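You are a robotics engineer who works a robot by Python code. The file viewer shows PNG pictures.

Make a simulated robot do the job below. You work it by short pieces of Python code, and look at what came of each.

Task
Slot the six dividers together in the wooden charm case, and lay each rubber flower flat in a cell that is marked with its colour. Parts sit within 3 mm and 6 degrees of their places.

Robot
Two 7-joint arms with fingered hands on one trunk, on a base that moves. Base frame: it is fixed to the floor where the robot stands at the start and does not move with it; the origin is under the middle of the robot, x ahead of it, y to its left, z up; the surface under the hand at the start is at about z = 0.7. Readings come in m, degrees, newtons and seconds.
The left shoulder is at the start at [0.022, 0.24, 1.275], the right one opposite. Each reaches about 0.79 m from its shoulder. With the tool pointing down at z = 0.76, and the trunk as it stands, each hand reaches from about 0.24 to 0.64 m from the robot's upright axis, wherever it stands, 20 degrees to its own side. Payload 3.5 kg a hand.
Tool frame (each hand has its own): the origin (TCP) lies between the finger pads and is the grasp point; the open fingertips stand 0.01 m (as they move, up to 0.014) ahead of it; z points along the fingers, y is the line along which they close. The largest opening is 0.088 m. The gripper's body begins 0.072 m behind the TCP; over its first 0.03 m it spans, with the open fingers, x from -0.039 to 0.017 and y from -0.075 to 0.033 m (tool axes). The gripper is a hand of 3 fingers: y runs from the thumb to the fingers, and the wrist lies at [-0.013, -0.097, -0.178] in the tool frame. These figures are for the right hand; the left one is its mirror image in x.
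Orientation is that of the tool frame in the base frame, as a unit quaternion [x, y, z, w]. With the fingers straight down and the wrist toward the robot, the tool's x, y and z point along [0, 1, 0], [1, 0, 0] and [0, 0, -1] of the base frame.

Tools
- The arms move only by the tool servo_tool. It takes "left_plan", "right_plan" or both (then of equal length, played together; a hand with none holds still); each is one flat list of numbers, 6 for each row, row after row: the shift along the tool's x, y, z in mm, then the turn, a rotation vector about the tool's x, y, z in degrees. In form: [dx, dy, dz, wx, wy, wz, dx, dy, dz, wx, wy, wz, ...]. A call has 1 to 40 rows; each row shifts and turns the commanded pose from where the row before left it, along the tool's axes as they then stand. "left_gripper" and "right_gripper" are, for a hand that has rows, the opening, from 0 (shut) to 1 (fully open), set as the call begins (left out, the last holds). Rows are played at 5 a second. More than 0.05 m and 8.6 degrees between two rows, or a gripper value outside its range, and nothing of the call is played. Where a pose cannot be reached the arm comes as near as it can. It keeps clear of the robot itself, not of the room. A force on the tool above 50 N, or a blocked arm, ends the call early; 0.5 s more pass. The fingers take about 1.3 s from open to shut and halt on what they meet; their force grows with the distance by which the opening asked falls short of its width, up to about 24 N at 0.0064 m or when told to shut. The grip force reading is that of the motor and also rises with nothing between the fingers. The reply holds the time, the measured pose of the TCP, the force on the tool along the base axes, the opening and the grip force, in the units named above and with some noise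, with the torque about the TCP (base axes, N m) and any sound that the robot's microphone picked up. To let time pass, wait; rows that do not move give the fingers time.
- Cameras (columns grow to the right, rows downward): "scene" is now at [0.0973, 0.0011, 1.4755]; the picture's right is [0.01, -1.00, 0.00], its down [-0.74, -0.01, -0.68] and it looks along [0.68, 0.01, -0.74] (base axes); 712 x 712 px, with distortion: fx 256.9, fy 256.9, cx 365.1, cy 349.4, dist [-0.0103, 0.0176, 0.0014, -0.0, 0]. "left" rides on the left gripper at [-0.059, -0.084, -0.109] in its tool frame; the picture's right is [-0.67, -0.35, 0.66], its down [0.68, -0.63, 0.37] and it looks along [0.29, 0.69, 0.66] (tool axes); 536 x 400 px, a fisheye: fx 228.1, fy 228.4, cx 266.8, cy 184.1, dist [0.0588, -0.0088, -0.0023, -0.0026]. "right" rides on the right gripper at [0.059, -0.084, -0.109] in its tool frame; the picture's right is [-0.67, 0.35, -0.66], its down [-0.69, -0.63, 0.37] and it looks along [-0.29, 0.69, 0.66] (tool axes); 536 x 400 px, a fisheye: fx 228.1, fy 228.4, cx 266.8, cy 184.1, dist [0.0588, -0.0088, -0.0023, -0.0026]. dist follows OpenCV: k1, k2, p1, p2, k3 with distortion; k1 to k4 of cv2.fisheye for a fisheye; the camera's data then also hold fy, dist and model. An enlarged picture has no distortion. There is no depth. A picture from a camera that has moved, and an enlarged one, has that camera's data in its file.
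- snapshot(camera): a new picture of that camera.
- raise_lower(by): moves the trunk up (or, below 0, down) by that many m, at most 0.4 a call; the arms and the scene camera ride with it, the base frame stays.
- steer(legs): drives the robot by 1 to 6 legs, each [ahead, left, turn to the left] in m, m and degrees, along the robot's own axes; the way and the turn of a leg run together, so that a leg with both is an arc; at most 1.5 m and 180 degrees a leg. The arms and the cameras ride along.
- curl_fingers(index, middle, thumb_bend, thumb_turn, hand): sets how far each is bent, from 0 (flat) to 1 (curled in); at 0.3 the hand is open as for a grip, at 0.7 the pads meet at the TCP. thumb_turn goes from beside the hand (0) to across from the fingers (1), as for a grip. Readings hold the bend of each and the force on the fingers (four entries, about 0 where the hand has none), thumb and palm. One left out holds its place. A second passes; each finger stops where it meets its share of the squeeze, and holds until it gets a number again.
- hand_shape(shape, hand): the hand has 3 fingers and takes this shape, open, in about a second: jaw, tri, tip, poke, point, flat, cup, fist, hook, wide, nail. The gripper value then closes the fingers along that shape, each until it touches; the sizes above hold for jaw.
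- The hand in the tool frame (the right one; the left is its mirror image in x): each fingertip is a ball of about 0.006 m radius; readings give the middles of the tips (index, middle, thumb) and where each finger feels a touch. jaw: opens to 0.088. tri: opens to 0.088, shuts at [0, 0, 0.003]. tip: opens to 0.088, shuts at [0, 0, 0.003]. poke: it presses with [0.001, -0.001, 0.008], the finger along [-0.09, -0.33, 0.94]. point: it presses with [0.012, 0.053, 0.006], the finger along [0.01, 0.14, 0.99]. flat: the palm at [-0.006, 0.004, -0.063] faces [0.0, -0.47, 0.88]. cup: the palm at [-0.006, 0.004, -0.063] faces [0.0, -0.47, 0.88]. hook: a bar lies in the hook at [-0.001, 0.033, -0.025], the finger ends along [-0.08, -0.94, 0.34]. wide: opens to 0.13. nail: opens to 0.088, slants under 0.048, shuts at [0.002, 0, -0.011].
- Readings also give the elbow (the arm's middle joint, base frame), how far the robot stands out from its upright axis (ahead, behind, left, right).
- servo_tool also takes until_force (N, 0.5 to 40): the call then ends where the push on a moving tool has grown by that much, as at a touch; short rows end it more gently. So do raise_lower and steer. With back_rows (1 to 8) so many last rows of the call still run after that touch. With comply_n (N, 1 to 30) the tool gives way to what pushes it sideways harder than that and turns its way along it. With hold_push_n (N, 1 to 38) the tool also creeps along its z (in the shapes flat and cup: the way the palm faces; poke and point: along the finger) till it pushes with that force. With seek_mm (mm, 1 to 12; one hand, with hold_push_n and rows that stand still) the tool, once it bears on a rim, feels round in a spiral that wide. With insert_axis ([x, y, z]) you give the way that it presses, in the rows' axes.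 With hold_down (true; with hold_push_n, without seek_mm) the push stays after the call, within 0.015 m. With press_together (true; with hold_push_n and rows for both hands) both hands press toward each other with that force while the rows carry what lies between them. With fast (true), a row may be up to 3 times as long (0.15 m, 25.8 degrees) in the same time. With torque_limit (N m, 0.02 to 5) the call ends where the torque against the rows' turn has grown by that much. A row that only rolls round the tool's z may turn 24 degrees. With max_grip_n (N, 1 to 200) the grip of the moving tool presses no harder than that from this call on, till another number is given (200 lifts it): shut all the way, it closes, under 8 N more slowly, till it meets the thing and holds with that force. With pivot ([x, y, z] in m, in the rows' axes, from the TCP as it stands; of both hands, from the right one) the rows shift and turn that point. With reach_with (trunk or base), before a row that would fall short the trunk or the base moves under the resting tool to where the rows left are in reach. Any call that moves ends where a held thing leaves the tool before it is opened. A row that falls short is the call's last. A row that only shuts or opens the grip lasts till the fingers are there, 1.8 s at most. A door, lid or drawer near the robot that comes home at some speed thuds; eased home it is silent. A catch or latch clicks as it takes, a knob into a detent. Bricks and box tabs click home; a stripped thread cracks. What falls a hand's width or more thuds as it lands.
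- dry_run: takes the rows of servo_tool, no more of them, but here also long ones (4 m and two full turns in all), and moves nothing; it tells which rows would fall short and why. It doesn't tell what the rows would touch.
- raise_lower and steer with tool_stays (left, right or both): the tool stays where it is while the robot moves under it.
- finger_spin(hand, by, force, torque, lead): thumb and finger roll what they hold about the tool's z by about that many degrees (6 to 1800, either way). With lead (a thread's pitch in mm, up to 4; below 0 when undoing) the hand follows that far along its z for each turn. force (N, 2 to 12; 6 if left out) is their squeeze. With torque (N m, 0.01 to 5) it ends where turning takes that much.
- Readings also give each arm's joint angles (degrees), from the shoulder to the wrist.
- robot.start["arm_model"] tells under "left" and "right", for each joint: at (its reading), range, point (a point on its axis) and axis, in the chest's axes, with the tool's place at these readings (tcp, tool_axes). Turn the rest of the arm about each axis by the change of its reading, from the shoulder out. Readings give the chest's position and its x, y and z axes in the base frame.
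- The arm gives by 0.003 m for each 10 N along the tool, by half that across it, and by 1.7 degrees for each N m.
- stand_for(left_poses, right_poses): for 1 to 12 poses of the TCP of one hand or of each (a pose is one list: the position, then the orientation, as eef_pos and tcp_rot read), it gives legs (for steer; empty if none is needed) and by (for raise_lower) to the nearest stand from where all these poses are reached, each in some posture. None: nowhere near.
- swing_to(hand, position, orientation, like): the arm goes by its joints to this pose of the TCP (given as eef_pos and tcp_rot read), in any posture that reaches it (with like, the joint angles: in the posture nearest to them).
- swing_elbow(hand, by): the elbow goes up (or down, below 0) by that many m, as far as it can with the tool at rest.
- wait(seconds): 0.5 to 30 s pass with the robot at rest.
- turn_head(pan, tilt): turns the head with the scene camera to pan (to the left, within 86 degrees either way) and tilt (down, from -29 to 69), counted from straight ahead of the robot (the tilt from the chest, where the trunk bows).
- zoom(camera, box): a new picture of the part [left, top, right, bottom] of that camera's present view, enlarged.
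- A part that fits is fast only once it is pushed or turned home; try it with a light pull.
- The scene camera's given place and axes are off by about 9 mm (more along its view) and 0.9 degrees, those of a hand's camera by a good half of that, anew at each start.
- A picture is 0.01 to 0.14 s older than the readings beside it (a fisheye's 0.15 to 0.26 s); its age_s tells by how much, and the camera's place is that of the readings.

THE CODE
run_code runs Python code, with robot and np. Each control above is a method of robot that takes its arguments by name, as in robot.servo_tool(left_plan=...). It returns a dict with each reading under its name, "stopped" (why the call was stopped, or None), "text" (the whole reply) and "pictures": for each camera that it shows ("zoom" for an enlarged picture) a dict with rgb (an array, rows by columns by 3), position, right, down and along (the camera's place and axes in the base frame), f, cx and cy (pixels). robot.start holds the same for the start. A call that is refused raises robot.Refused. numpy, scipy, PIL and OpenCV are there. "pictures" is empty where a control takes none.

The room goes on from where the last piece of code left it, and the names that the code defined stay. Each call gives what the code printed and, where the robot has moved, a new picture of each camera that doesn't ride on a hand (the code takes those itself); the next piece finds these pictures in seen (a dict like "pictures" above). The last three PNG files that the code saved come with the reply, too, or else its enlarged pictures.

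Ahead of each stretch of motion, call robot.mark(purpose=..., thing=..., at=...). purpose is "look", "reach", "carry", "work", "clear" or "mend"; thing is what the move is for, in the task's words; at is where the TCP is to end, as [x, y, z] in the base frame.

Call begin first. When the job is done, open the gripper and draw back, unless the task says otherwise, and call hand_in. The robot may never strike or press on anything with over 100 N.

Request:
begin()

```text
The code runs in /workdir/runs/start0.
time: 0.0
left_eef_pos: [0.4262, 0.1906, 0.9355]
left_tcp_rot: [0.708, 0.706, -0.001, 0.0]
left_ft_force: [-0.1, 1.2, -0.2]
left_torque: [0.02, -0.05, -0.01]
left_width: 0.0874
left_grip_force: 0.0
left_shape: jaw
left_bend: [0.3, 0.3, 0.3, 0.97]
left_finger forces: [0.1, 0.1, 0.1, 0.0, 0.0, 0.1]
left_fingertips: [[-0.0051, 0.0493, 0.0026], [0.0093, 0.05, 0.0028], [0.0004, -0.0498, 0.0008]]
left_joint angles: [7.8, 4.1, -7.5, 119.3, 32.2, -106.6, 44.3]
left_elbow: [0.0792, 0.257, 0.9769]
right_eef_pos: [0.4258, -0.1247, 0.9808]
right_tcp_rot: [0.707, 0.707, -0.001, -0.001]
right_ft_force: [-0.1, 0.6, 0.0]
right_torque: [-0.02, -0.01, -0.04]
right_width: 0.0875
right_grip_force: 0.1
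right_shape: jaw
right_bend: [0.3, 0.3, 0.3, 0.97]
right_finger forces: [0.0, 0.0, 0.0, 0.1, 0.1, 0.1]
right_fingertips: [[0.005, 0.0492, 0.0024], [-0.009, 0.05, 0.0028], [0.0003, -0.05, 0.0013]]
right_joint angles: [13.7, -5.2, -13.1, 120.9, 28.3, -119.7, 52.4]
right_elbow: [0.105, -0.1997, 0.9879]
trunk travel left (down, up): [-0.35, 0.105]
robot x, y, heading: [0.0012, 0.0008, 0.0]
stands out: [0.49, 0.23, 0.308, 0.301]
chest position: [-0.0182, -0.0001, 1.2754]
chest axes: [[0.9995, 0.0, -0.0321], [0.0, 1.0, -0.0003], [0.0321, 0.0003, 0.9995]]
head pan, tilt: [0.5, 45.6]
at 0 s; pictures: scene
```

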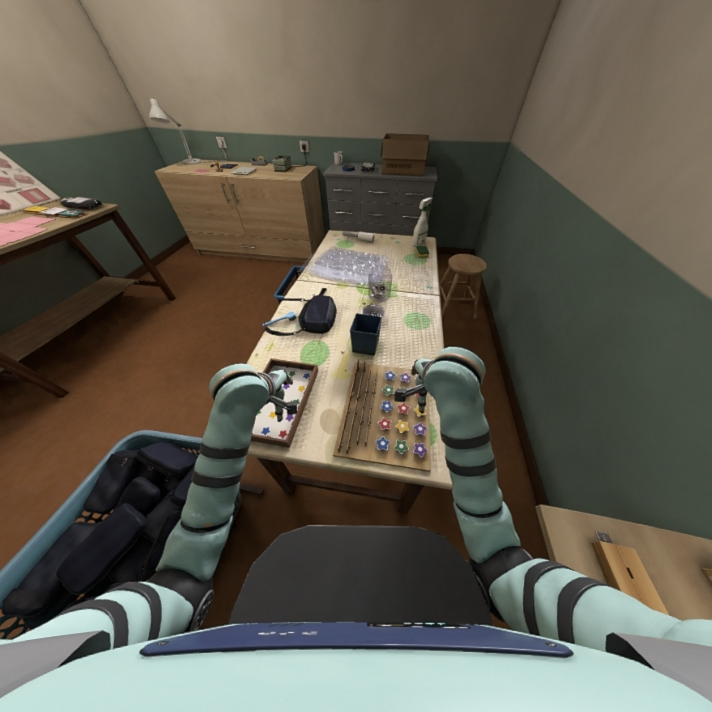

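```python
from PIL import Image
import cv2
def save(p,name):
    Image.fromarray(p['rgb']).save(name)
print(robot.start.keys())
print(robot.start['arm_model'])
z1=robot.zoom(camera='scene',box=[230,340,350,460])['pictures']['zoom']
z2=robot.zoom(camera='scene',box=[325,355,445,475])['pictures']['zoom']
for z in (z1,z2): print({k:v for k,v in z.items() if k!='rgb'}, z['rgb'].shape)
save(z1,'z1.png');save(z2,'z2.png')
print({k:v for k,v in robot.start['pictures']['scene'].items() if k!='rgb'})
```

```text
dict_keys(['stopped', 'text', 'time', 'left_eef_pos', 'left_tcp_rot', 'left_ft_force', 'left_torque', 'left_width', 'left_grip_force', 'left_shape', 'left_bend', 'left_finger forces', 'left_fingertips', 'left_joint angles', 'left_elbow', 'right_eef_pos', 'right_tcp_rot', 'right_ft_force', 'right_torque', 'right_width', 'right_grip_force', 'right_shape', 'right_bend', 'right_finger forces', 'right_fingertips', 'right_joint angles', 'right_elbow', 'trunk travel left (down, up)', 'robot x, y, heading', 'stands out', 'chest position', 'chest axes', 'head pan, tilt', 'pictures', 'arm_model'])
{'left': {'at': [7.82, 4.06, -7.51, 119.26, 32.15, -106.63, 44.32], 'range': [[-66.0, 170.0], [-23.0, 147.0], [-147.0, 147.0], [2.0, 144.0], [-164.0, 164.0], [-164.0, 164.0], [-172.0, 172.0]], 'point': [[0.0383, 0.1727, 0.0012], [0.041, 0.24, 0.0014], [0.053, 0.2462, -0.0879], [0.1095, 0.2557, -0.2928], [0.1987, 0.2384, -0.2622], [0.3519, 0.203, -0.1478], [0.3864, 0.203, -0.1907]], 'axis': [[0.0004, -0.9553, -0.2958], [0.9905, -0.0402, 0.1313], [-0.1338, -0.0684, 0.9886], [-0.16, -0.983, -0.0896], [-0.7878, 0.1819, -0.5885], [-0.7854, -0.6189, 0.0102], [-0.627, 0.0004, 0.779]], 'slides': [False, False, False, False, False, False, False], 'tcp': [0.4544, 0.1903, -0.3225], 'tool_axes': [[0.0009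, 1.0, 0.0002], [0.9995, -0.0009, 0.0319], [0.0319, 0.0002, -0.9995]]}, 'right': {'at': [13.65, -5.16, -13.12, 120.93, 28.28, -119.67, 52.43], 'range': [[-66.0, 170.0], [-23.0, 147.0], [-147.0, 147.0], [2.0, 144.0], [-164.0, 164.0], [-164.0, 164.0], [-172.0, 172.0]], 'point': [[0.0383, -0.1734, 0.0011], [0.043, -0.2406, 0.0016], [0.0628, -0.2317, -0.0861], [0.1358, -0.2026, -0.2838], [0.2173, -0.1774, -0.2399], [0.3497, -0.1383, -0.103], [0.3842, -0.1383, -0.1459]], 'axis': [[-0.0004, -0.9554, 0.2953], [-0.9714, -0.0697, -0.2268], [0.2196, 0.0979, -0.9707], [0.3081, -0.951, -0.0262], [0.6812, 0.2013, 0.7039], [0.8481, -0.5282, 0.0408], [0.6272, -0.0001, -0.7788]], 'slides': [False, False, False, False, False, False, False], 'tcp': [0.4523, -0.1256, -0.2777], 'tool_axes': [[0.0002, 1.0, 0.0001], [0.9995, -0.0002, 0.0322], [0.0322, 0.0001, -0.9995]]}}
{'position': array([9.7300e-02, 1.1000e-03, 1.4755e+00]), 'right': array([ 0.0079, -1.    ,  0.    ]), 'down': array([-0.7361, -0.0058, -0.6768]), 'along': array([ 0.6768,  0.0053, -0.7361]), 'f': 1521.1, 'cx': 801.2, 'cy': 56.8, 'age_s': 0.112} (712, 712, 3)
{'position': array([9.7300e-02, 1.1000e-03, 1.4755e+00]), 'right': array([ 0.0079, -1.    ,  0.    ]), 'down': array([-0.7361, -0.0058, -0.6768]), 'along': array([ 0.6768,  0.0053, -0.7361]), 'f': 1523.1, 'cx': 237.9, 'cy': -32.8, 'age_s': 0.112} (712, 712, 3)
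{'position': array([9.7300e-02, 1.1000e-03, 1.4755e+00]), 'right': array([ 0.0079, -1.    ,  0.    ]), 'down': array([-0.7361, -0.0058, -0.6768]), 'along': array([ 0.6768,  0.0053, -0.7361]), 'f': 256.9, 'cx': 365.1, 'cy': 349.4, 'fy': 256.9, 'dist': array([-0.0103,  0.0176,  0.0014, -0.    ,  0.    ]), 'model': 'radial', 'age_s': 0.112}
at 0 s; pictures: z1.png, z2.png
```

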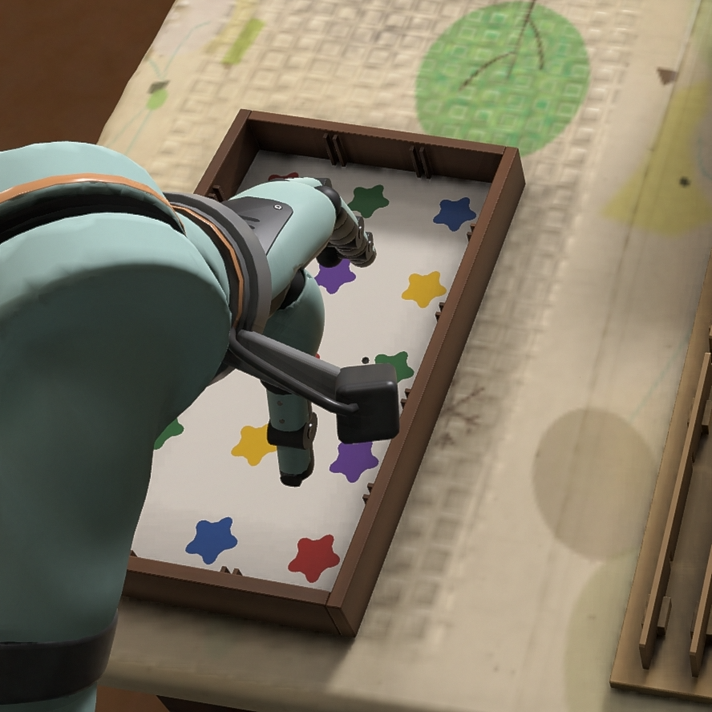

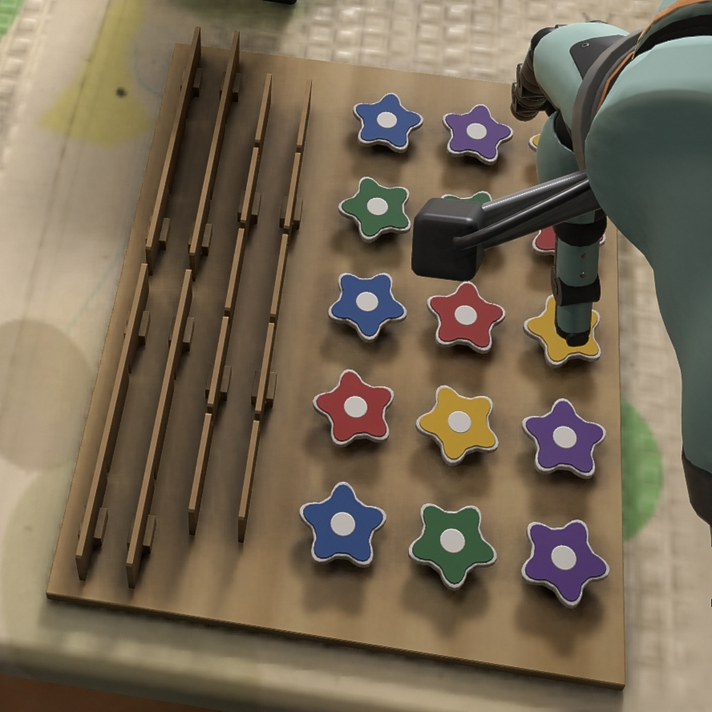

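```python
L0=robot.snapshot(camera='left')['pictures']['left']
R0=robot.snapshot(camera='right')['pictures']['right']
for z in (L0,R0): print({k:v for k,v in z.items() if k!='rgb'}, z['rgb'].shape)
save(L0,'l.png');save(R0,'r.png')
```

```text
{'position': array([0.3423, 0.1315, 1.0457]), 'right': array([-0.3512, -0.6689, -0.6552]), 'down': array([-0.6281,  0.6872, -0.365 ]), 'along': array([ 0.6944,  0.2834, -0.6615]), 'f': 228.1, 'cx': 266.8, 'cy': 184.1, 'fy': 228.4, 'dist': array([ 0.0588, -0.0088, -0.0023, -0.0026]), 'model': 'fisheye', 'age_s': 0.199} (400, 536, 3)
{'position': array([ 0.3402, -0.0656,  1.09  ]), 'right': array([ 0.3494, -0.6688,  0.6561]), 'down': array([-0.6286, -0.6866, -0.3651]), 'along': array([ 0.6948, -0.2849, -0.6604]), 'f': 228.1, 'cx': 266.8, 'cy': 184.1, 'fy': 228.4, 'dist': array([ 0.0588, -0.0088, -0.0023, -0.0026]), 'model': 'fisheye', 'age_s': 0.227} (400, 536, 3)
at 0 s; pictures: l.png, r.png
```

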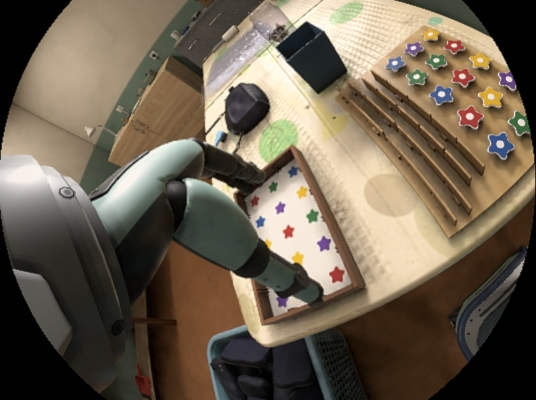

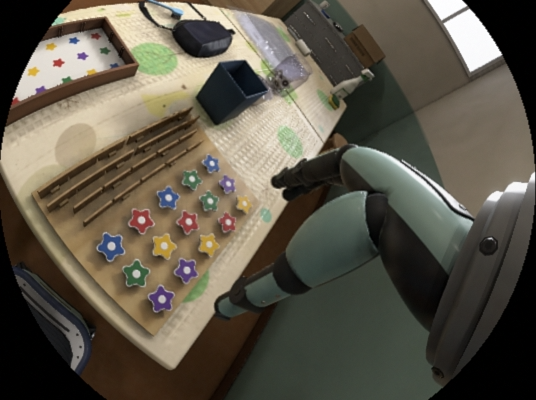

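```python
def Z(cam,box,name=None):
    p=robot.zoom(camera=cam,box=box)['pictures']['zoom']
    if name: save(p,name)
    return p
a1=Z('left',[220,140,390,330],'a1.png')
a2=Z('left',[330,50,500,240],'a2.png')
a3=Z('right',[20,100,220,260],'a3.png')
for z in (a1,a2,a3): print({k:v for k,v in z.items() if k!='rgb'}, z['rgb'].shape)
```

```text
{'position': array([0.3423, 0.1315, 1.0457]), 'right': array([-0.3512, -0.6689, -0.6552]), 'down': array([-0.6281,  0.6872, -0.365 ]), 'along': array([ 0.6944,  0.2834, -0.6615]), 'f': 528.4, 'cx': 151.0, 'cy': 112.3, 'age_s': 0.199} (536, 536, 3)
{'position': array([0.3423, 0.1315, 1.0457]), 'right': array([-0.3512, -0.6689, -0.6552]), 'down': array([-0.6281,  0.6872, -0.365 ]), 'along': array([ 0.6944,  0.2834, -0.6615]), 'f': 213.4, 'cx': 78.2, 'cy': 457.5, 'age_s': 0.199} (536, 536, 3)
{'position': array([ 0.3402, -0.0656,  1.09  ]), 'right': array([ 0.3494, -0.6688,  0.6561]), 'down': array([-0.6286, -0.6866, -0.3651]), 'along': array([ 0.6948, -0.2849, -0.6604]), 'f': 333.2, 'cx': 604.9, 'cy': 279.3, 'age_s': 0.227} (536, 536, 3)
at 0 s; pictures: a1.png, a2.png, a3.png
```

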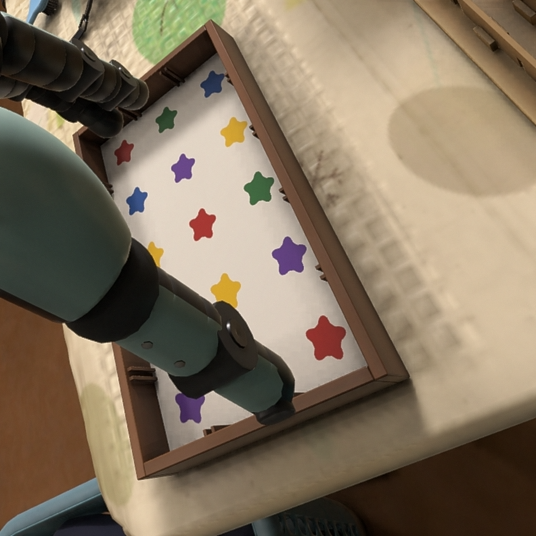

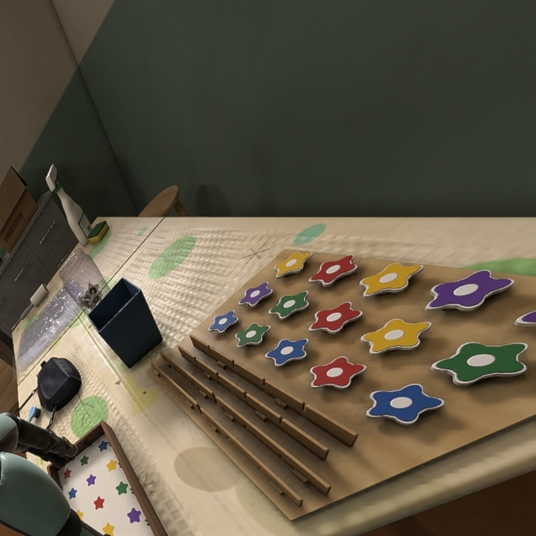

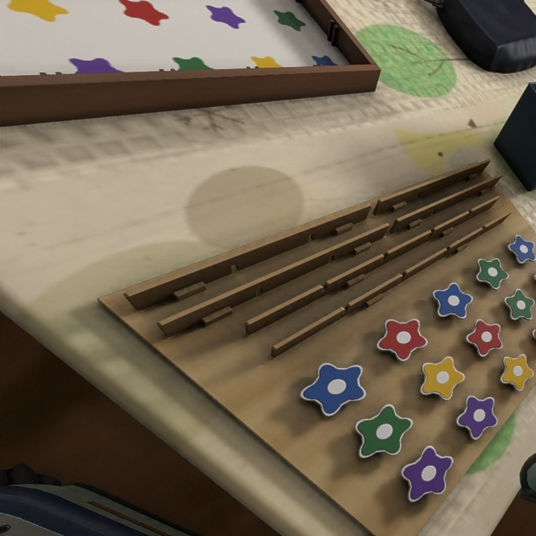

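```python
b1=Z('right',[25,165,115,240],'b1.png')
b2=Z('right',[120,100,215,175],'b2.png')
b3=Z('right',[85,220,195,320],'b3.png')
```

```text
at 0 s; pictures: b1.png, b2.png, b3.png
```

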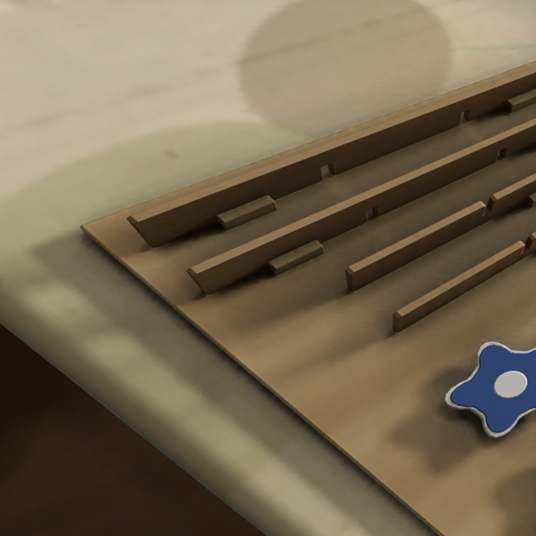

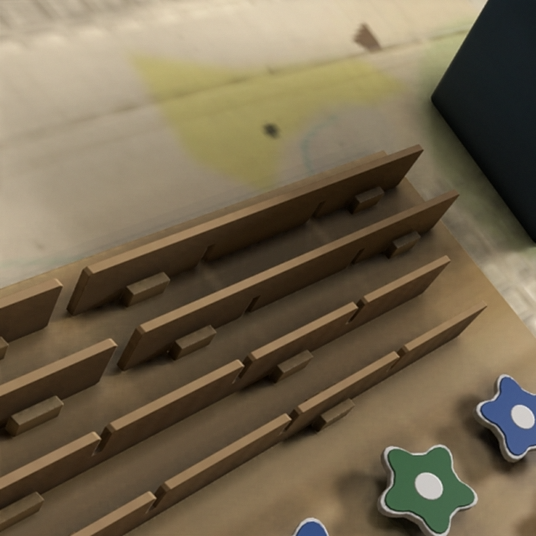

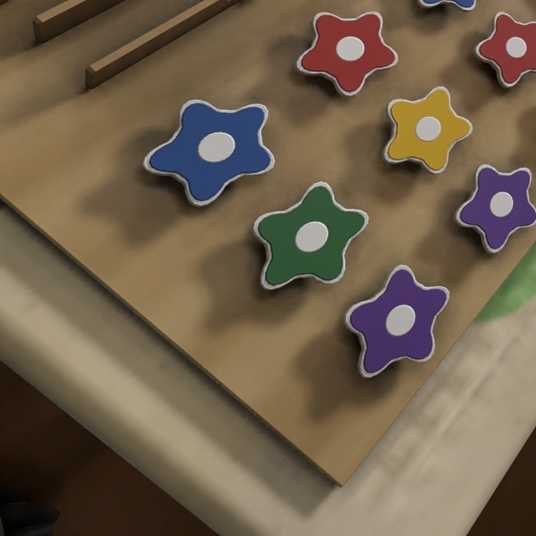

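```python
c1=Z('left',[400,140,500,240],'c1.png')
c2=Z('left',[330,60,430,160],'c2.png')
c3=Z('left',[245,140,325,220],'c3.png')
```

```text
at 0 s; pictures: c1.png, c2.png, c3.png
```

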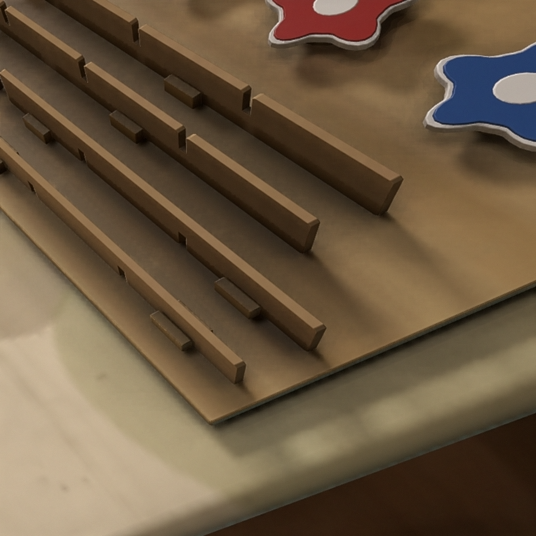

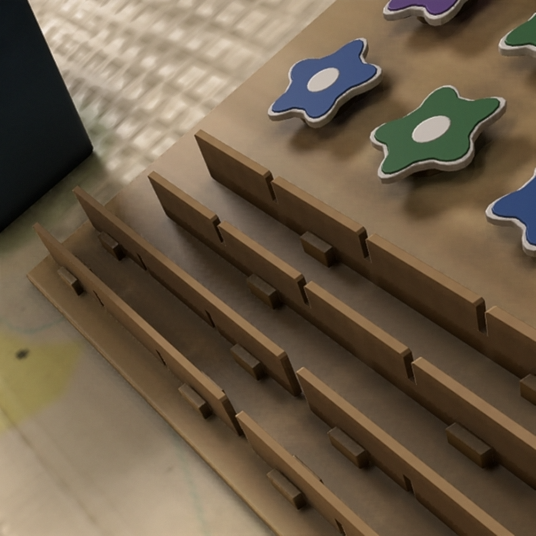

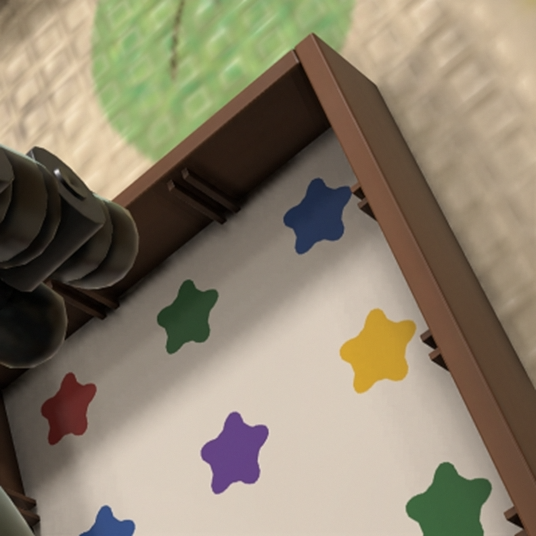

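```python
from scipy.spatial.transform import Rotation as Rot
from scipy.optimize import least_squares
np.set_printoptions(precision=4,suppress=True,linewidth=160)
def camR(p):
    R=np.array([p['right'],p['down'],p['along']]).T
    u,s,vt=np.linalg.svd(R); return u@vt
def proj(p,X):
    X=np.atleast_2d(X).astype(float)
    c=(X-p['position'])@camR(p)
    m=p.get('model')
    fy=p.get('fy',p['f'])
    if m=='fisheye':
        r=np.hypot(c[:,0],c[:,1]); th=np.arctan2(r,c[:,2]); k=p['dist']
        td=th*(1+k[0]*th**2+k[1]*th**4+k[2]*th**6+k[3]*th**8)
        x=c[:,0]/np.maximum(r,1e-12)*td; y=c[:,1]/np.maximum(r,1e-12)*td
    else:
        x=c[:,0]/c[:,2]; y=c[:,1]/c[:,2]
        if m=='radial':
            k=p['dist']; r2=x*x+y*y; rad=1+k[0]*r2+k[1]*r2**2+k[4]*r2**3
            x,y=x*rad+2*k[2]*x*y+k[3]*(r2+2*x*x), y*rad+k[2]*(r2+2*y*y)+2*k[3]*x*y
    return np.stack([p['f']*x+p['cx'],fy*y+p['cy']],1)
def rayc(p,uv):
    uv=np.atleast_2d(uv).astype(float)
    x=(uv[:,0]-p['cx'])/p['f']; y=(uv[:,1]-p['cy'])/p.get('fy',p['f'])
    m=p.get('model')
    if m=='fisheye':
        td=np.hypot(x,y); th=td.copy(); k=p['dist']
        for i in range(30): th=td/(1+k[0]*th**2+k[1]*th**4+k[2]*th**6+k[3]*th**8)
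        d=np.stack([x/np.maximum(td,1e-12)*np.sin(th),y/np.maximum(td,1e-12)*np.sin(th),np.cos(th)],1)
    else:
        if m=='radial':
            q=cv2.undistortPoints(np.stack([x,y],1)[:,None],np.eye(3),np.array(p['dist']))[:,0]; x,y=q[:,0],q[:,1]
        d=np.stack([x,y,np.ones_like(x)],1); d/=np.linalg.norm(d,axis=1)[:,None]
    return d
def ray(p,uv): return rayc(p,uv)@camR(p).T
def onz(p,uv,z):
    d=ray(p,uv); t=(z-p['position'][2])/d[:,2]; return p['position']+d*t[:,None]
def tri(obs):
    A=np.zeros((3,3));b=np.zeros(3)
    for p,uv in obs:
        d=ray(p,uv)[0]; M=np.eye(3)-np.outer(d,d); A+=M; b+=M@p['position']
    X=np.linalg.solve(A,b)
    res=[np.linalg.norm(np.cross(ray(p,uv)[0],X-p['position']))*1000 for p,uv in obs]
    return X,np.round(res,1)
print('blue near', tri([(z2,(343,524)),(a2,(400,403)),(b3,(216,147))]))
print('green near', tri([(z2,(452,541)),(a2,(482,360)),(b3,(311,237))]))
print('red2', tri([(z2,(355,407)),(a2,(336,372)),(b3,(350,48))]))
print('blue far', tri([(z2,(386,120)),(c2,(322,79)),(b2,(522,416))]))
print('board corner', tri([(z2,(47,594)),(c1,(213,422)),(b1,(81,228))]))
print('long near end top', tri([(z2,(241,518)),(c1,(396,178)),(b1,(398,316))]))
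print('mark green', tri([(z1,(369,201)),(a1,(166,119)),(a3,(290,19))]))
print('mark purple', tri([(z1,(336,275)),(a1,(183,167)),(a3,(226,16))]))
print('case corner', tri([(z1,(519,149)),(c3,(313,34)),(a3,(380,68))]))
```

```text
blue near (array([ 0.4046, -0.0523,  0.7291]), array([4.2, 3.9, 7.4]))
green near (array([ 0.3962, -0.1055,  0.7303]), array([3.9, 3.9, 7.3]))
red2 (array([ 0.4655, -0.0611,  0.7312]), array([4.8, 2.3, 6.7]))
blue far (array([ 0.6536, -0.089 ,  0.728 ]), array([5.9, 1.5, 6.4]))
board corner (array([0.3738, 0.0915, 0.7182]), array([5.5, 5. , 7.2]))
long near end top (array([ 0.4001, -0.0024,  0.7465]), array([4.9, 4. , 7.6]))
mark green (array([0.668 , 0.2692, 0.715 ]), array([6.3, 5.9, 4.1]))
mark purple (array([0.6119, 0.2774, 0.7159]), array([6.5, 6. , 4.8]))
case corner (array([0.685 , 0.1748, 0.7451]), array([6.1, 4.4, 3.9]))
at 0 s; pictures: none, as the robot has not moved
```

```python
import time
S0=robot.snapshot(camera='scene')['pictures']['scene']
def tiles(cam,base,pts,size):
    uv=proj(base,pts); H,W=base['rgb'].shape[:2]
    lo=np.maximum(uv.min(0),0); hi=np.minimum(uv.max(0),[W,H])
    out=[]
    nx=int(np.ceil((hi[0]-lo[0])/(size*0.9))); ny=int(np.ceil((hi[1]-lo[1])/(size*0.9)))
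    for i in range(nx):
        for j in range(ny):
            c=lo+(np.array([i,j])+0.5)*(hi-lo)/[nx,ny]
            c=np.clip(c,size/2,[W-size/2,H-size/2])
            if np.min(np.max(np.abs(uv-c),1))>size/2: continue
            try: out.append(Z(cam,[int(c[0]-size/2),int(c[1]-size/2),int(c[0]-size/2)+size,int(c[1]-size/2)+size]))
            except robot.Refused as e: print('ref',e)
    return out
def grid(x0,x1,y0,y1,z,n=20):
    return np.array([[x,y,z] for x in np.linspace(x0,x1,n) for y in np.linspace(y0,y1,n)])
def sample(ts,P):
    # P: HxWx3 world points
    H,W=P.shape[:2]; img=np.zeros((H,W,3),np.uint8); best=np.zeros((H,W))
    for t in ts:
        uv=proj(t,P.reshape(-1,3)).reshape(H,W,2).astype(np.float32)
        h,w=t['rgb'].shape[:2]
        m=np.minimum(np.minimum(uv[...,0],w-1-uv[...,0]),np.minimum(uv[...,1],h-1-uv[...,1]))
        if t.get('model') is None: m=np.where(((P-t['position'])@t['along'])>0,m,-1)
        else: m=np.where(m>0,1e-3,-1)
        im=cv2.remap(t['rgb'],uv[...,0],uv[...,1],cv2.INTER_LINEAR)
        k=m>best; img[k]=im[k]; best[k]=m[k]
    return img
def ortho(ts,x0,x1,y0,y1,z,res=0.0004):
    xs=np.arange(x1,x0,-res); ys=np.arange(y1,y0,-res)
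    P=np.stack(np.broadcast_arrays(xs[:,None],ys[None,:],z),-1)
    return sample(ts,P)
t0=time.time()
G=grid(0.36,0.72,-0.21,0.40,0.72,30)
TS=tiles('scene',S0,G,118); print(len(TS),time.time()-t0)
TL=tiles('left',L0,G,90); print(len(TL),time.time()-t0)
TR=tiles('right',R0,G,90); print(len(TR),time.time()-t0)
for n,T in (('s',TS),('l',TL),('r',TR)):
    Image.fromarray(ortho(T,0.34,0.74,-0.24,0.42,0.73,0.0005)).save(f'o{n}.png')
```

```text
3 3.926107168197632
18 20.466436624526978
15 34.52054142951965
at 0 s; pictures: os.png, ol.png, or.png
```

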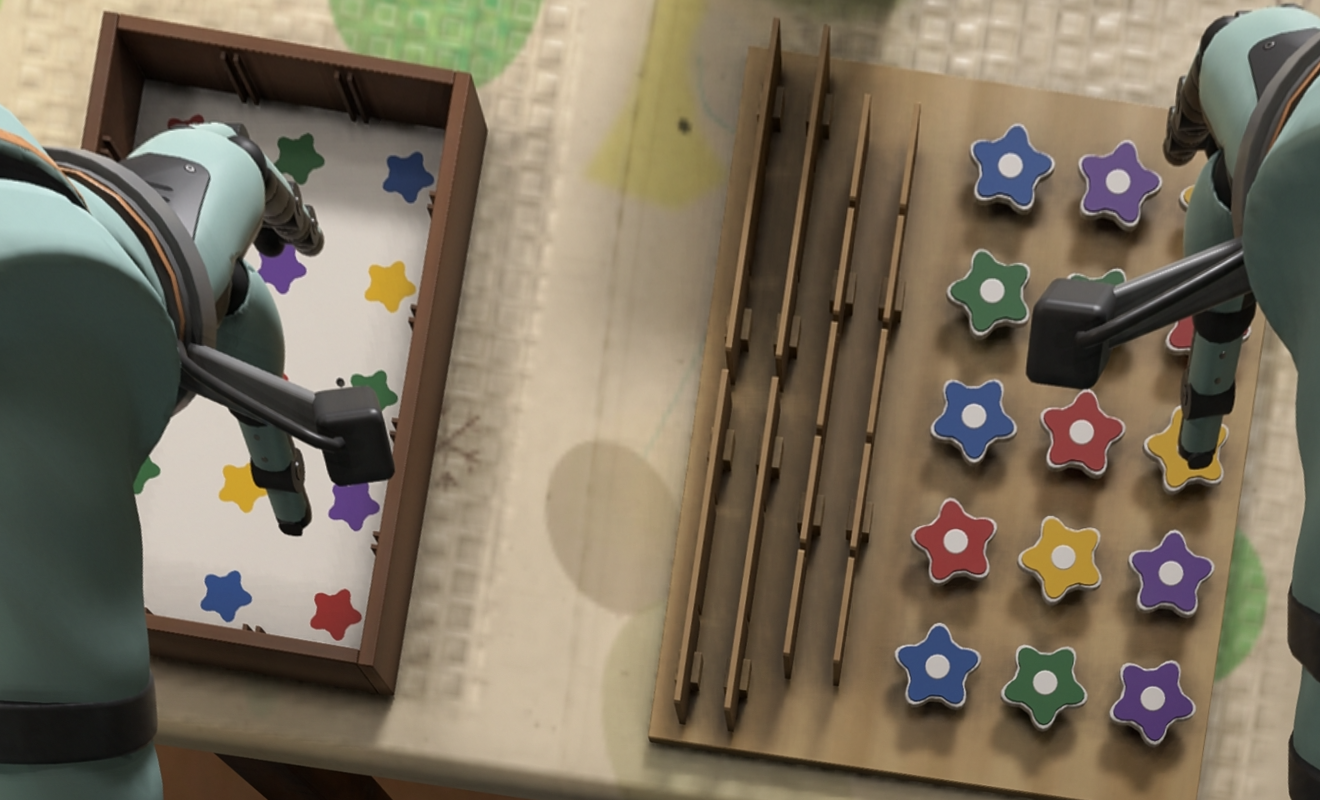

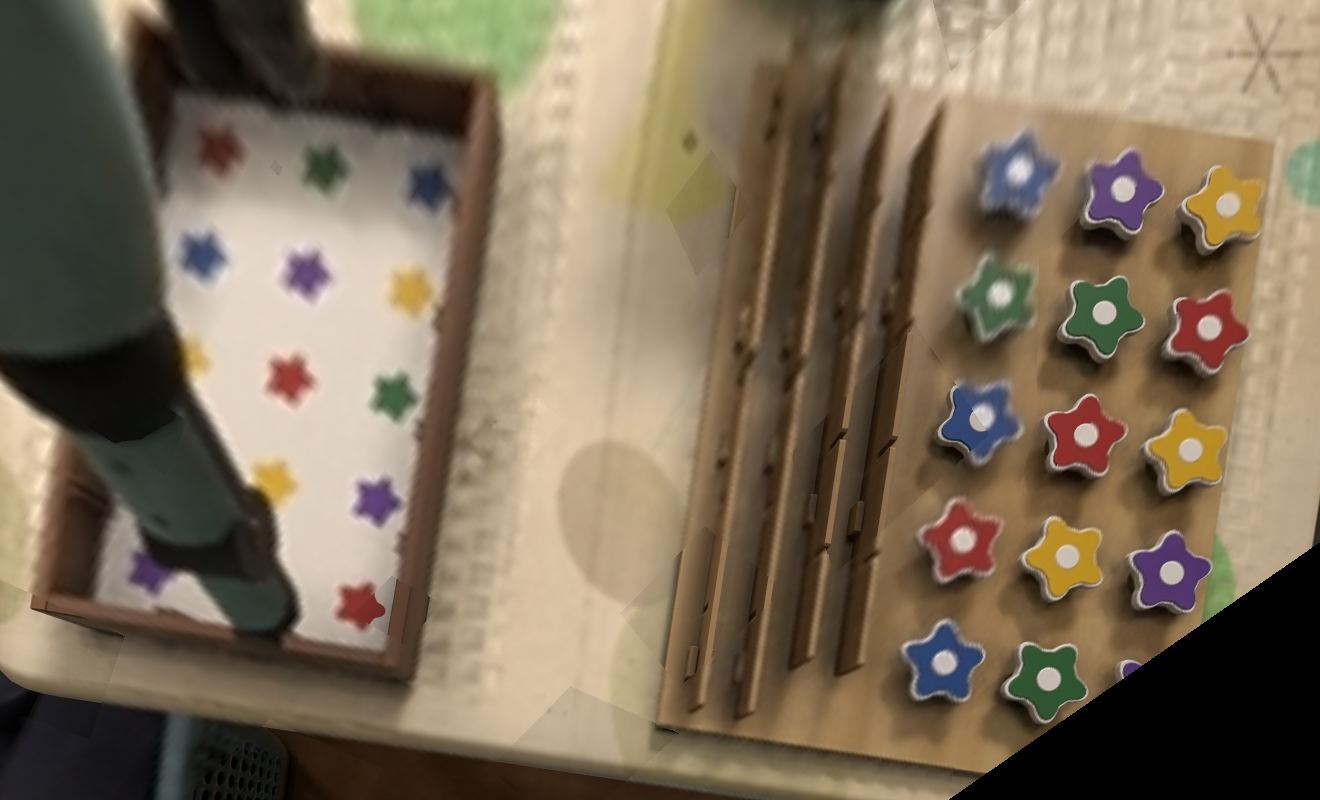

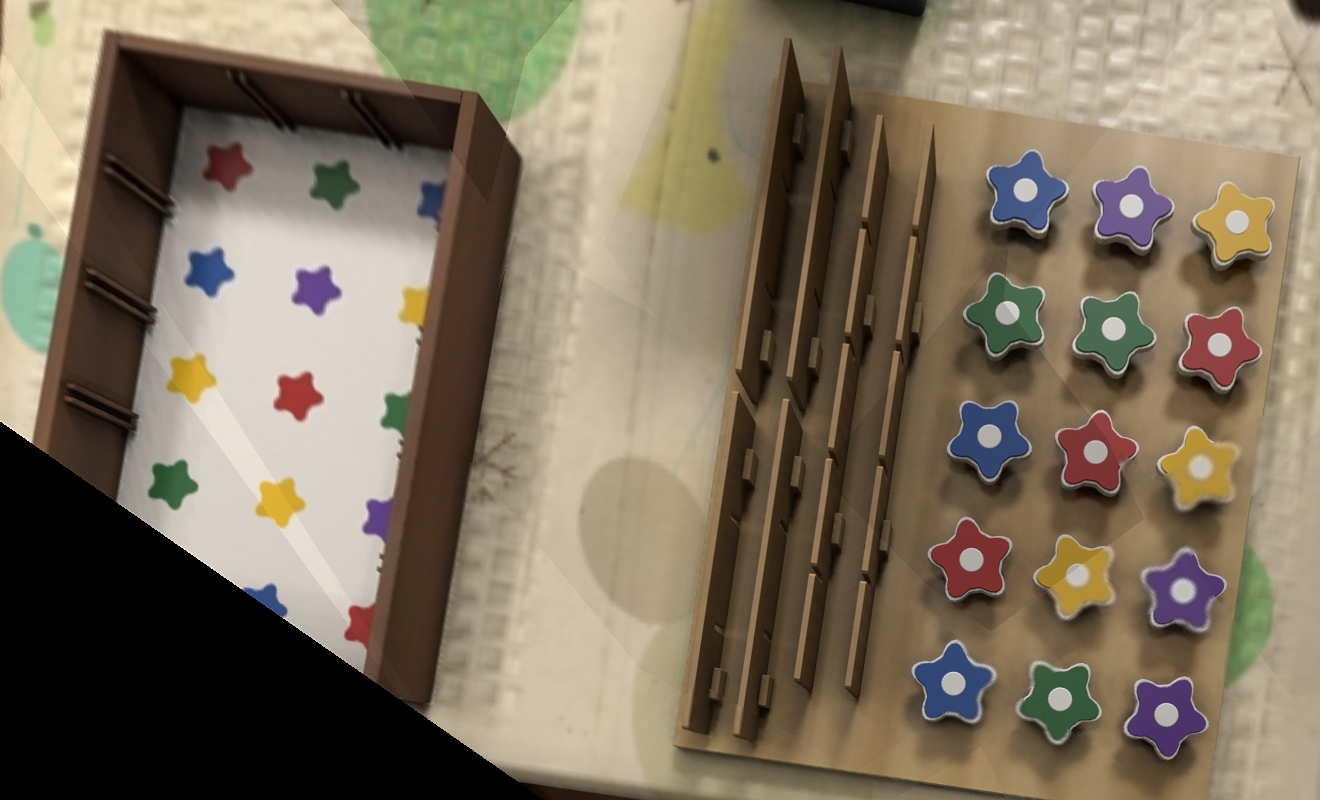

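```python
def sample(ts,P):
    H,W=P.shape[:2]; img=np.zeros((H,W,3),np.uint8); best=np.zeros((H,W))
    for t in ts:
        uv=proj(t,P.reshape(-1,3)).reshape(H,W,2).astype(np.float32)
        h,w=t['rgb'].shape[:2]
        m=np.minimum(np.minimum(uv[...,0],w-1-uv[...,0]),np.minimum(uv[...,1],h-1-uv[...,1]))
        ok=(m>0)&(((P-t['position'])@t['along'])>0)
        s=np.where(ok,t['f']*(1+np.minimum(m,30)/100),-1)
        im=cv2.remap(t['rgb'],uv[...,0],uv[...,1],cv2.INTER_LINEAR)
        k=s>best; img[k]=im[k]; best[k]=s[k]
    return img
for n,T in (('s',TS),('l',TL),('r',TR)): print(n,[t['f'] for t in T])
print(onz(S0,[(365,525),(300,526),(430,526),(490,600),(235,600)],0.3))
print(onz(S0,[(365,525),(300,526),(430,526),(490,600),(235,600)],0.2))
print('basket',onz(S0,[(200,437),(130,437),(240,470),(230,520)],0.3), 'side table',onz(S0,[(537,506),(712,515),(560,600)],0.7))
print('legs',onz(S0,[(290,492),(408,512)],0.0))
d1=Z('scene',[200,400,500,700],'d1.png')
```

```text
s [1548.2, 1548.2, 1548.2]
l [1257.6, 1321.5, 1195.4, 896.5, 864.4, 1124.7, 1194.0, 1079.4, 756.7, 578.2, 764.9, 851.8, 715.1, 326.1, 315.7, 257.7, 125.0, 272.3]
r [323.4, 255.7, 233.1, 292.8, 313.8, 675.1, 733.7, 552.3, 750.9, 1012.0, 1066.6, 893.3, 1226.5, 1273.8, 1048.4]
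[[ 0.2686  0.0028  0.3   ]
 [ 0.2639  0.2502  0.3   ]
 [ 0.2678 -0.2446  0.3   ]
 [ 0.075  -0.4057  0.3   ]
 [ 0.0688  0.4242  0.3   ]]
[[ 0.2832  0.003   0.2   ]
 [ 0.278   0.2714  0.2   ]
 [ 0.2823 -0.2656  0.2   ]
 [ 0.0731 -0.4403  0.2   ]
 [ 0.0664  0.4602  0.2   ]]
basket [[0.6099 0.7866 0.3   ]
 [0.6108 1.113  0.3   ]
 [0.4633 0.5473 0.3   ]
 [0.2823 0.5231 0.3   ]] side table [[ 0.2573 -0.4483  0.7   ]
 [ 0.258  -0.8637  0.7   ]
 [ 0.088  -0.4153  0.7   ]]
legs [[ 0.451   0.3919  0.    ]
 [ 0.3672 -0.2084  0.    ]]
at 0 s; pictures: d1.png
```

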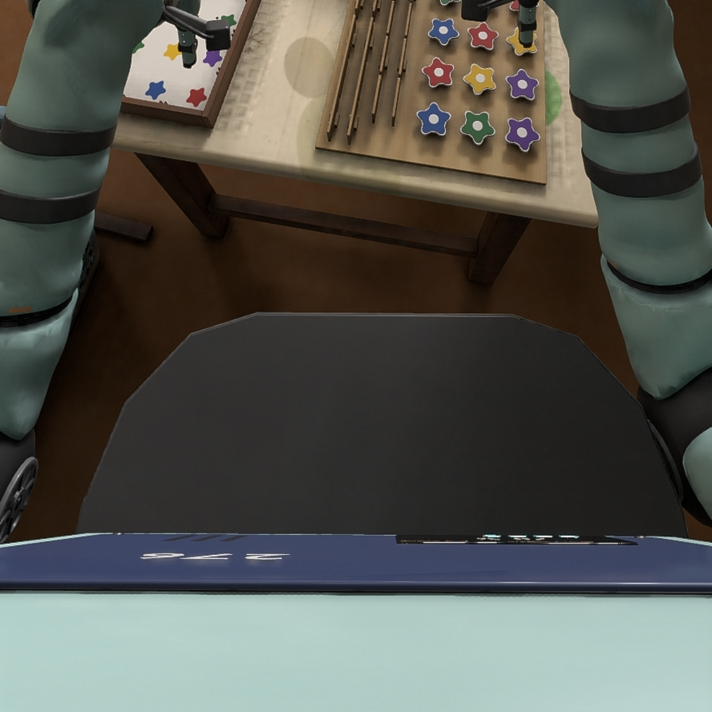

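```python
from scipy import ndimage as ndi
RES=0.0004
def orthoP(x0,x1,y0,y1,z,res):
    xs=np.arange(x1,x0,-res); ys=np.arange(y1,y0,-res)
    return np.stack(np.broadcast_arrays(xs[:,None],ys[None,:],z),-1)
def blobs(mask,amin,amax):
    lab,n=ndi.label(mask); out=[]
    for i,s in enumerate(ndi.find_objects(lab)):
        m=lab[s]==i+1; a=m.sum()
        if amin<a<amax:
            r,c=np.nonzero(m); out.append((r.mean()+s[0].start,c.mean()+s[1].start,a,r+s[0].start,c+s[1].start))
    return out
def dots(ts,box,z):
    im=ortho(ts,*box,z,RES); hsv=cv2.cvtColor(im,cv2.COLOR_RGB2HSV)
    m=(im.min(2)>150)&(hsv[...,1]<45)
    m=ndi.binary_opening(m,iterations=3)
    out=[]
    for r,c,a,rr,cc in blobs(m,400,1100):
        ev=np.linalg.eigvalsh(np.cov(rr,cc))
        if ev[0]/ev[1]>0.8 and a/(4*np.pi*np.sqrt(ev.prod()))>0.97: out.append((box[1]-r*RES,box[3]-c*RES,z,2*np.sqrt(a/np.pi)*RES))
    return np.array(out),im
def marks(ts,box,z):
    im=ortho(ts,*box,z,RES); hsv=cv2.cvtColor(im,cv2.COLOR_RGB2HSV)
    f=im.astype(float)
    m=(hsv[...,1]>85)
    m=ndi.binary_opening(m,iterations=1)
    out=[]
    for r,c,a,rr,cc in blobs(m,1500,3000):
        ev=np.linalg.eigvalsh(np.cov(rr,cc))
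        zc=(-(rr-r))+1j*(-(cc-c)); ang=np.degrees(np.angle(np.sum(zc**5)))/5
        if ev[0]/ev[1]>0.85: out.append((box[1]-r*RES,box[3]-c*RES,z,a,ang))
    return np.array(out),im
D={};M={}
for n,T in (('s',TS),('l',TL),('r',TR)):
    D[n],_=dots(T,(0.35,0.70,-0.23,-0.02),0.73); M[n],im=marks(T,(0.39,0.72,0.16,0.40),0.716)
    print(n);print(D[n]);print(M[n])
```

```text
s
[[ 0.6576 -0.085   0.73    0.0119]
 [ 0.6496 -0.1388  0.73    0.0118]
 [ 0.595  -0.0759  0.73    0.0118]
 [ 0.5324 -0.0668  0.73    0.0118]
 [ 0.5243 -0.1207  0.73    0.0115]
 [ 0.4697 -0.0577  0.73    0.0116]
 [ 0.4616 -0.1115  0.73    0.0111]
 [ 0.4537 -0.1653  0.73    0.0117]
 [ 0.4071 -0.0486  0.73    0.0117]
 [ 0.3992 -0.1024  0.73    0.0117]
 [ 0.3912 -0.1562  0.73    0.0116]]
[[   0.6624    0.2206    0.716  2308.      -27.4767]
 [   0.6154    0.2847    0.716  2038.      -24.8252]
 [   0.6067    0.2297    0.716  2697.      -27.4621]
 [   0.4954    0.2483    0.716  2390.      -27.6455]
 [   0.4491    0.3134    0.716  2441.      -27.3777]
 [   0.4397    0.2575    0.716  2582.      -27.5517]]
l
[[ 0.6532 -0.0889  0.73    0.0115]
 [ 0.6452 -0.1414  0.73    0.0116]
 [ 0.6372 -0.1937  0.73    0.0102]
 [ 0.5918 -0.0797  0.73    0.0113]
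 [ 0.5839 -0.1321  0.73    0.0114]
 [ 0.5759 -0.1843  0.73    0.011 ]
 [ 0.5305 -0.0704  0.73    0.0115]
 [ 0.5226 -0.1227  0.73    0.0111]
 [ 0.4693 -0.0612  0.73    0.0112]
 [ 0.4539 -0.1657  0.73    0.0114]
 [ 0.4086 -0.052   0.73    0.0115]
 [ 0.4008 -0.1042  0.73    0.0114]]
[[   0.6768    0.3177    0.716  2556.      -27.5336]
 [   0.6678    0.2631    0.716  2096.      -27.834 ]
 [   0.6581    0.2088    0.716  2285.      -27.6296]
 [   0.6221    0.3266    0.716  2347.      -27.4377]
 [   0.6128    0.2722    0.716  2319.      -27.463 ]
 [   0.6036    0.2179    0.716  2584.      -27.4821]
 [   0.5584    0.2812    0.716  2487.      -27.6703]
 [   0.5492    0.227     0.716  2262.      -27.5077]
 [   0.4949    0.236     0.716  2316.      -27.6275]
 [   0.4407    0.245     0.716  2502.      -27.507 ]]
r
[[ 0.6452 -0.0925  0.73    0.0117]
 [ 0.6373 -0.1455  0.73    0.0118]
 [ 0.6292 -0.1984  0.73    0.0112]
 [ 0.5838 -0.0836  0.73    0.0117]
 [ 0.5759 -0.1366  0.73    0.0117]
 [ 0.5678 -0.1896  0.73    0.0115]
 [ 0.5222 -0.0745  0.73    0.0115]
 [ 0.5142 -0.1277  0.73    0.0116]
 [ 0.5063 -0.1808  0.73    0.0113]
 [ 0.4605 -0.0655  0.73    0.0114]
 [ 0.4526 -0.1187  0.73    0.0112]
 [ 0.4447 -0.1719  0.73    0.0116]
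 [ 0.3985 -0.0565  0.73    0.0117]
 [ 0.3908 -0.1098  0.73    0.0116]
 [ 0.383  -0.1629  0.73    0.0116]]
[[   0.6697    0.3212    0.716  2478.      -27.7687]
 [   0.6147    0.3306    0.716  2234.      -27.6081]
 [   0.6053    0.2749    0.716  2080.      -27.608 ]
 [   0.5597    0.3402    0.716  2716.      -27.766 ]
 [   0.5503    0.2844    0.716  2500.      -27.7129]
 [   0.5045    0.3499    0.716  2067.      -27.6183]
 [   0.4952    0.2939    0.716  2697.      -27.5671]]
at 0 s; pictures: none, as the robot has not moved
```

```python
st=robot.start
def pose(r,h):
    return np.array(r[h+'_eef_pos']),Rot.from_quat(r[h+'_tcp_rot']).as_matrix()
def tipsW(r,h):
    p,R=pose(r,h); return p+np.array(r[h+'_fingertips'])@R.T
def zoomat(cam,base,X,size):
    c=proj(base,X)[0]; H,W=base['rgb'].shape[:2]
    c=np.clip(c,size/2,[W-size/2,H-size/2]); l,t=int(c[0]-size/2),int(c[1]-size/2)
    return Z(cam,[l,t,l+size,t+size])
def ball(im,p,X,r,col=(255,0,0)):
    d=X-p['position']; d/=np.linalg.norm(d); a=np.cross(d,[0.3,0.2,1]);a/=np.linalg.norm(a);b=np.cross(d,a)
    t=np.linspace(0,2*np.pi,40); uv=proj(p,X+r*(np.outer(np.cos(t),a)+np.outer(np.sin(t),b)))
    cv2.polylines(im,[np.round(uv*16).astype(np.int32)],True,col,1,cv2.LINE_AA,4)
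def bright(im,g=0.6): return (255*(im/255.)**g).astype(np.uint8)
rows=[];FT={}
for h,base in (('left',L0),('right',R0)):
    T=tipsW(st,h); row=[]
    for k,X in (('f',T[:2].mean(0)),('t',T[2])):
        p=zoomat(h,base,X,70); FT[h,k]=p; im=bright(p['rgb'])
        for x in T: ball(im,p,x,0.006)
        row.append(im)
    rows.append(np.hstack(row))
Image.fromarray(np.vstack(rows)).save('ft.png')
row=[]
for h in ('left','right'):
    T=tipsW(st,h); p=zoomat('scene',S0,T.mean(0),70); FT[h,'s']=p; im=bright(p['rgb'])
    for x in T: ball(im,p,x,0.006)
    row.append(im)
Image.fromarray(np.hstack(row)).save('ft2.png')
```

```text
at 0 s; pictures: ft.png, ft2.png
```

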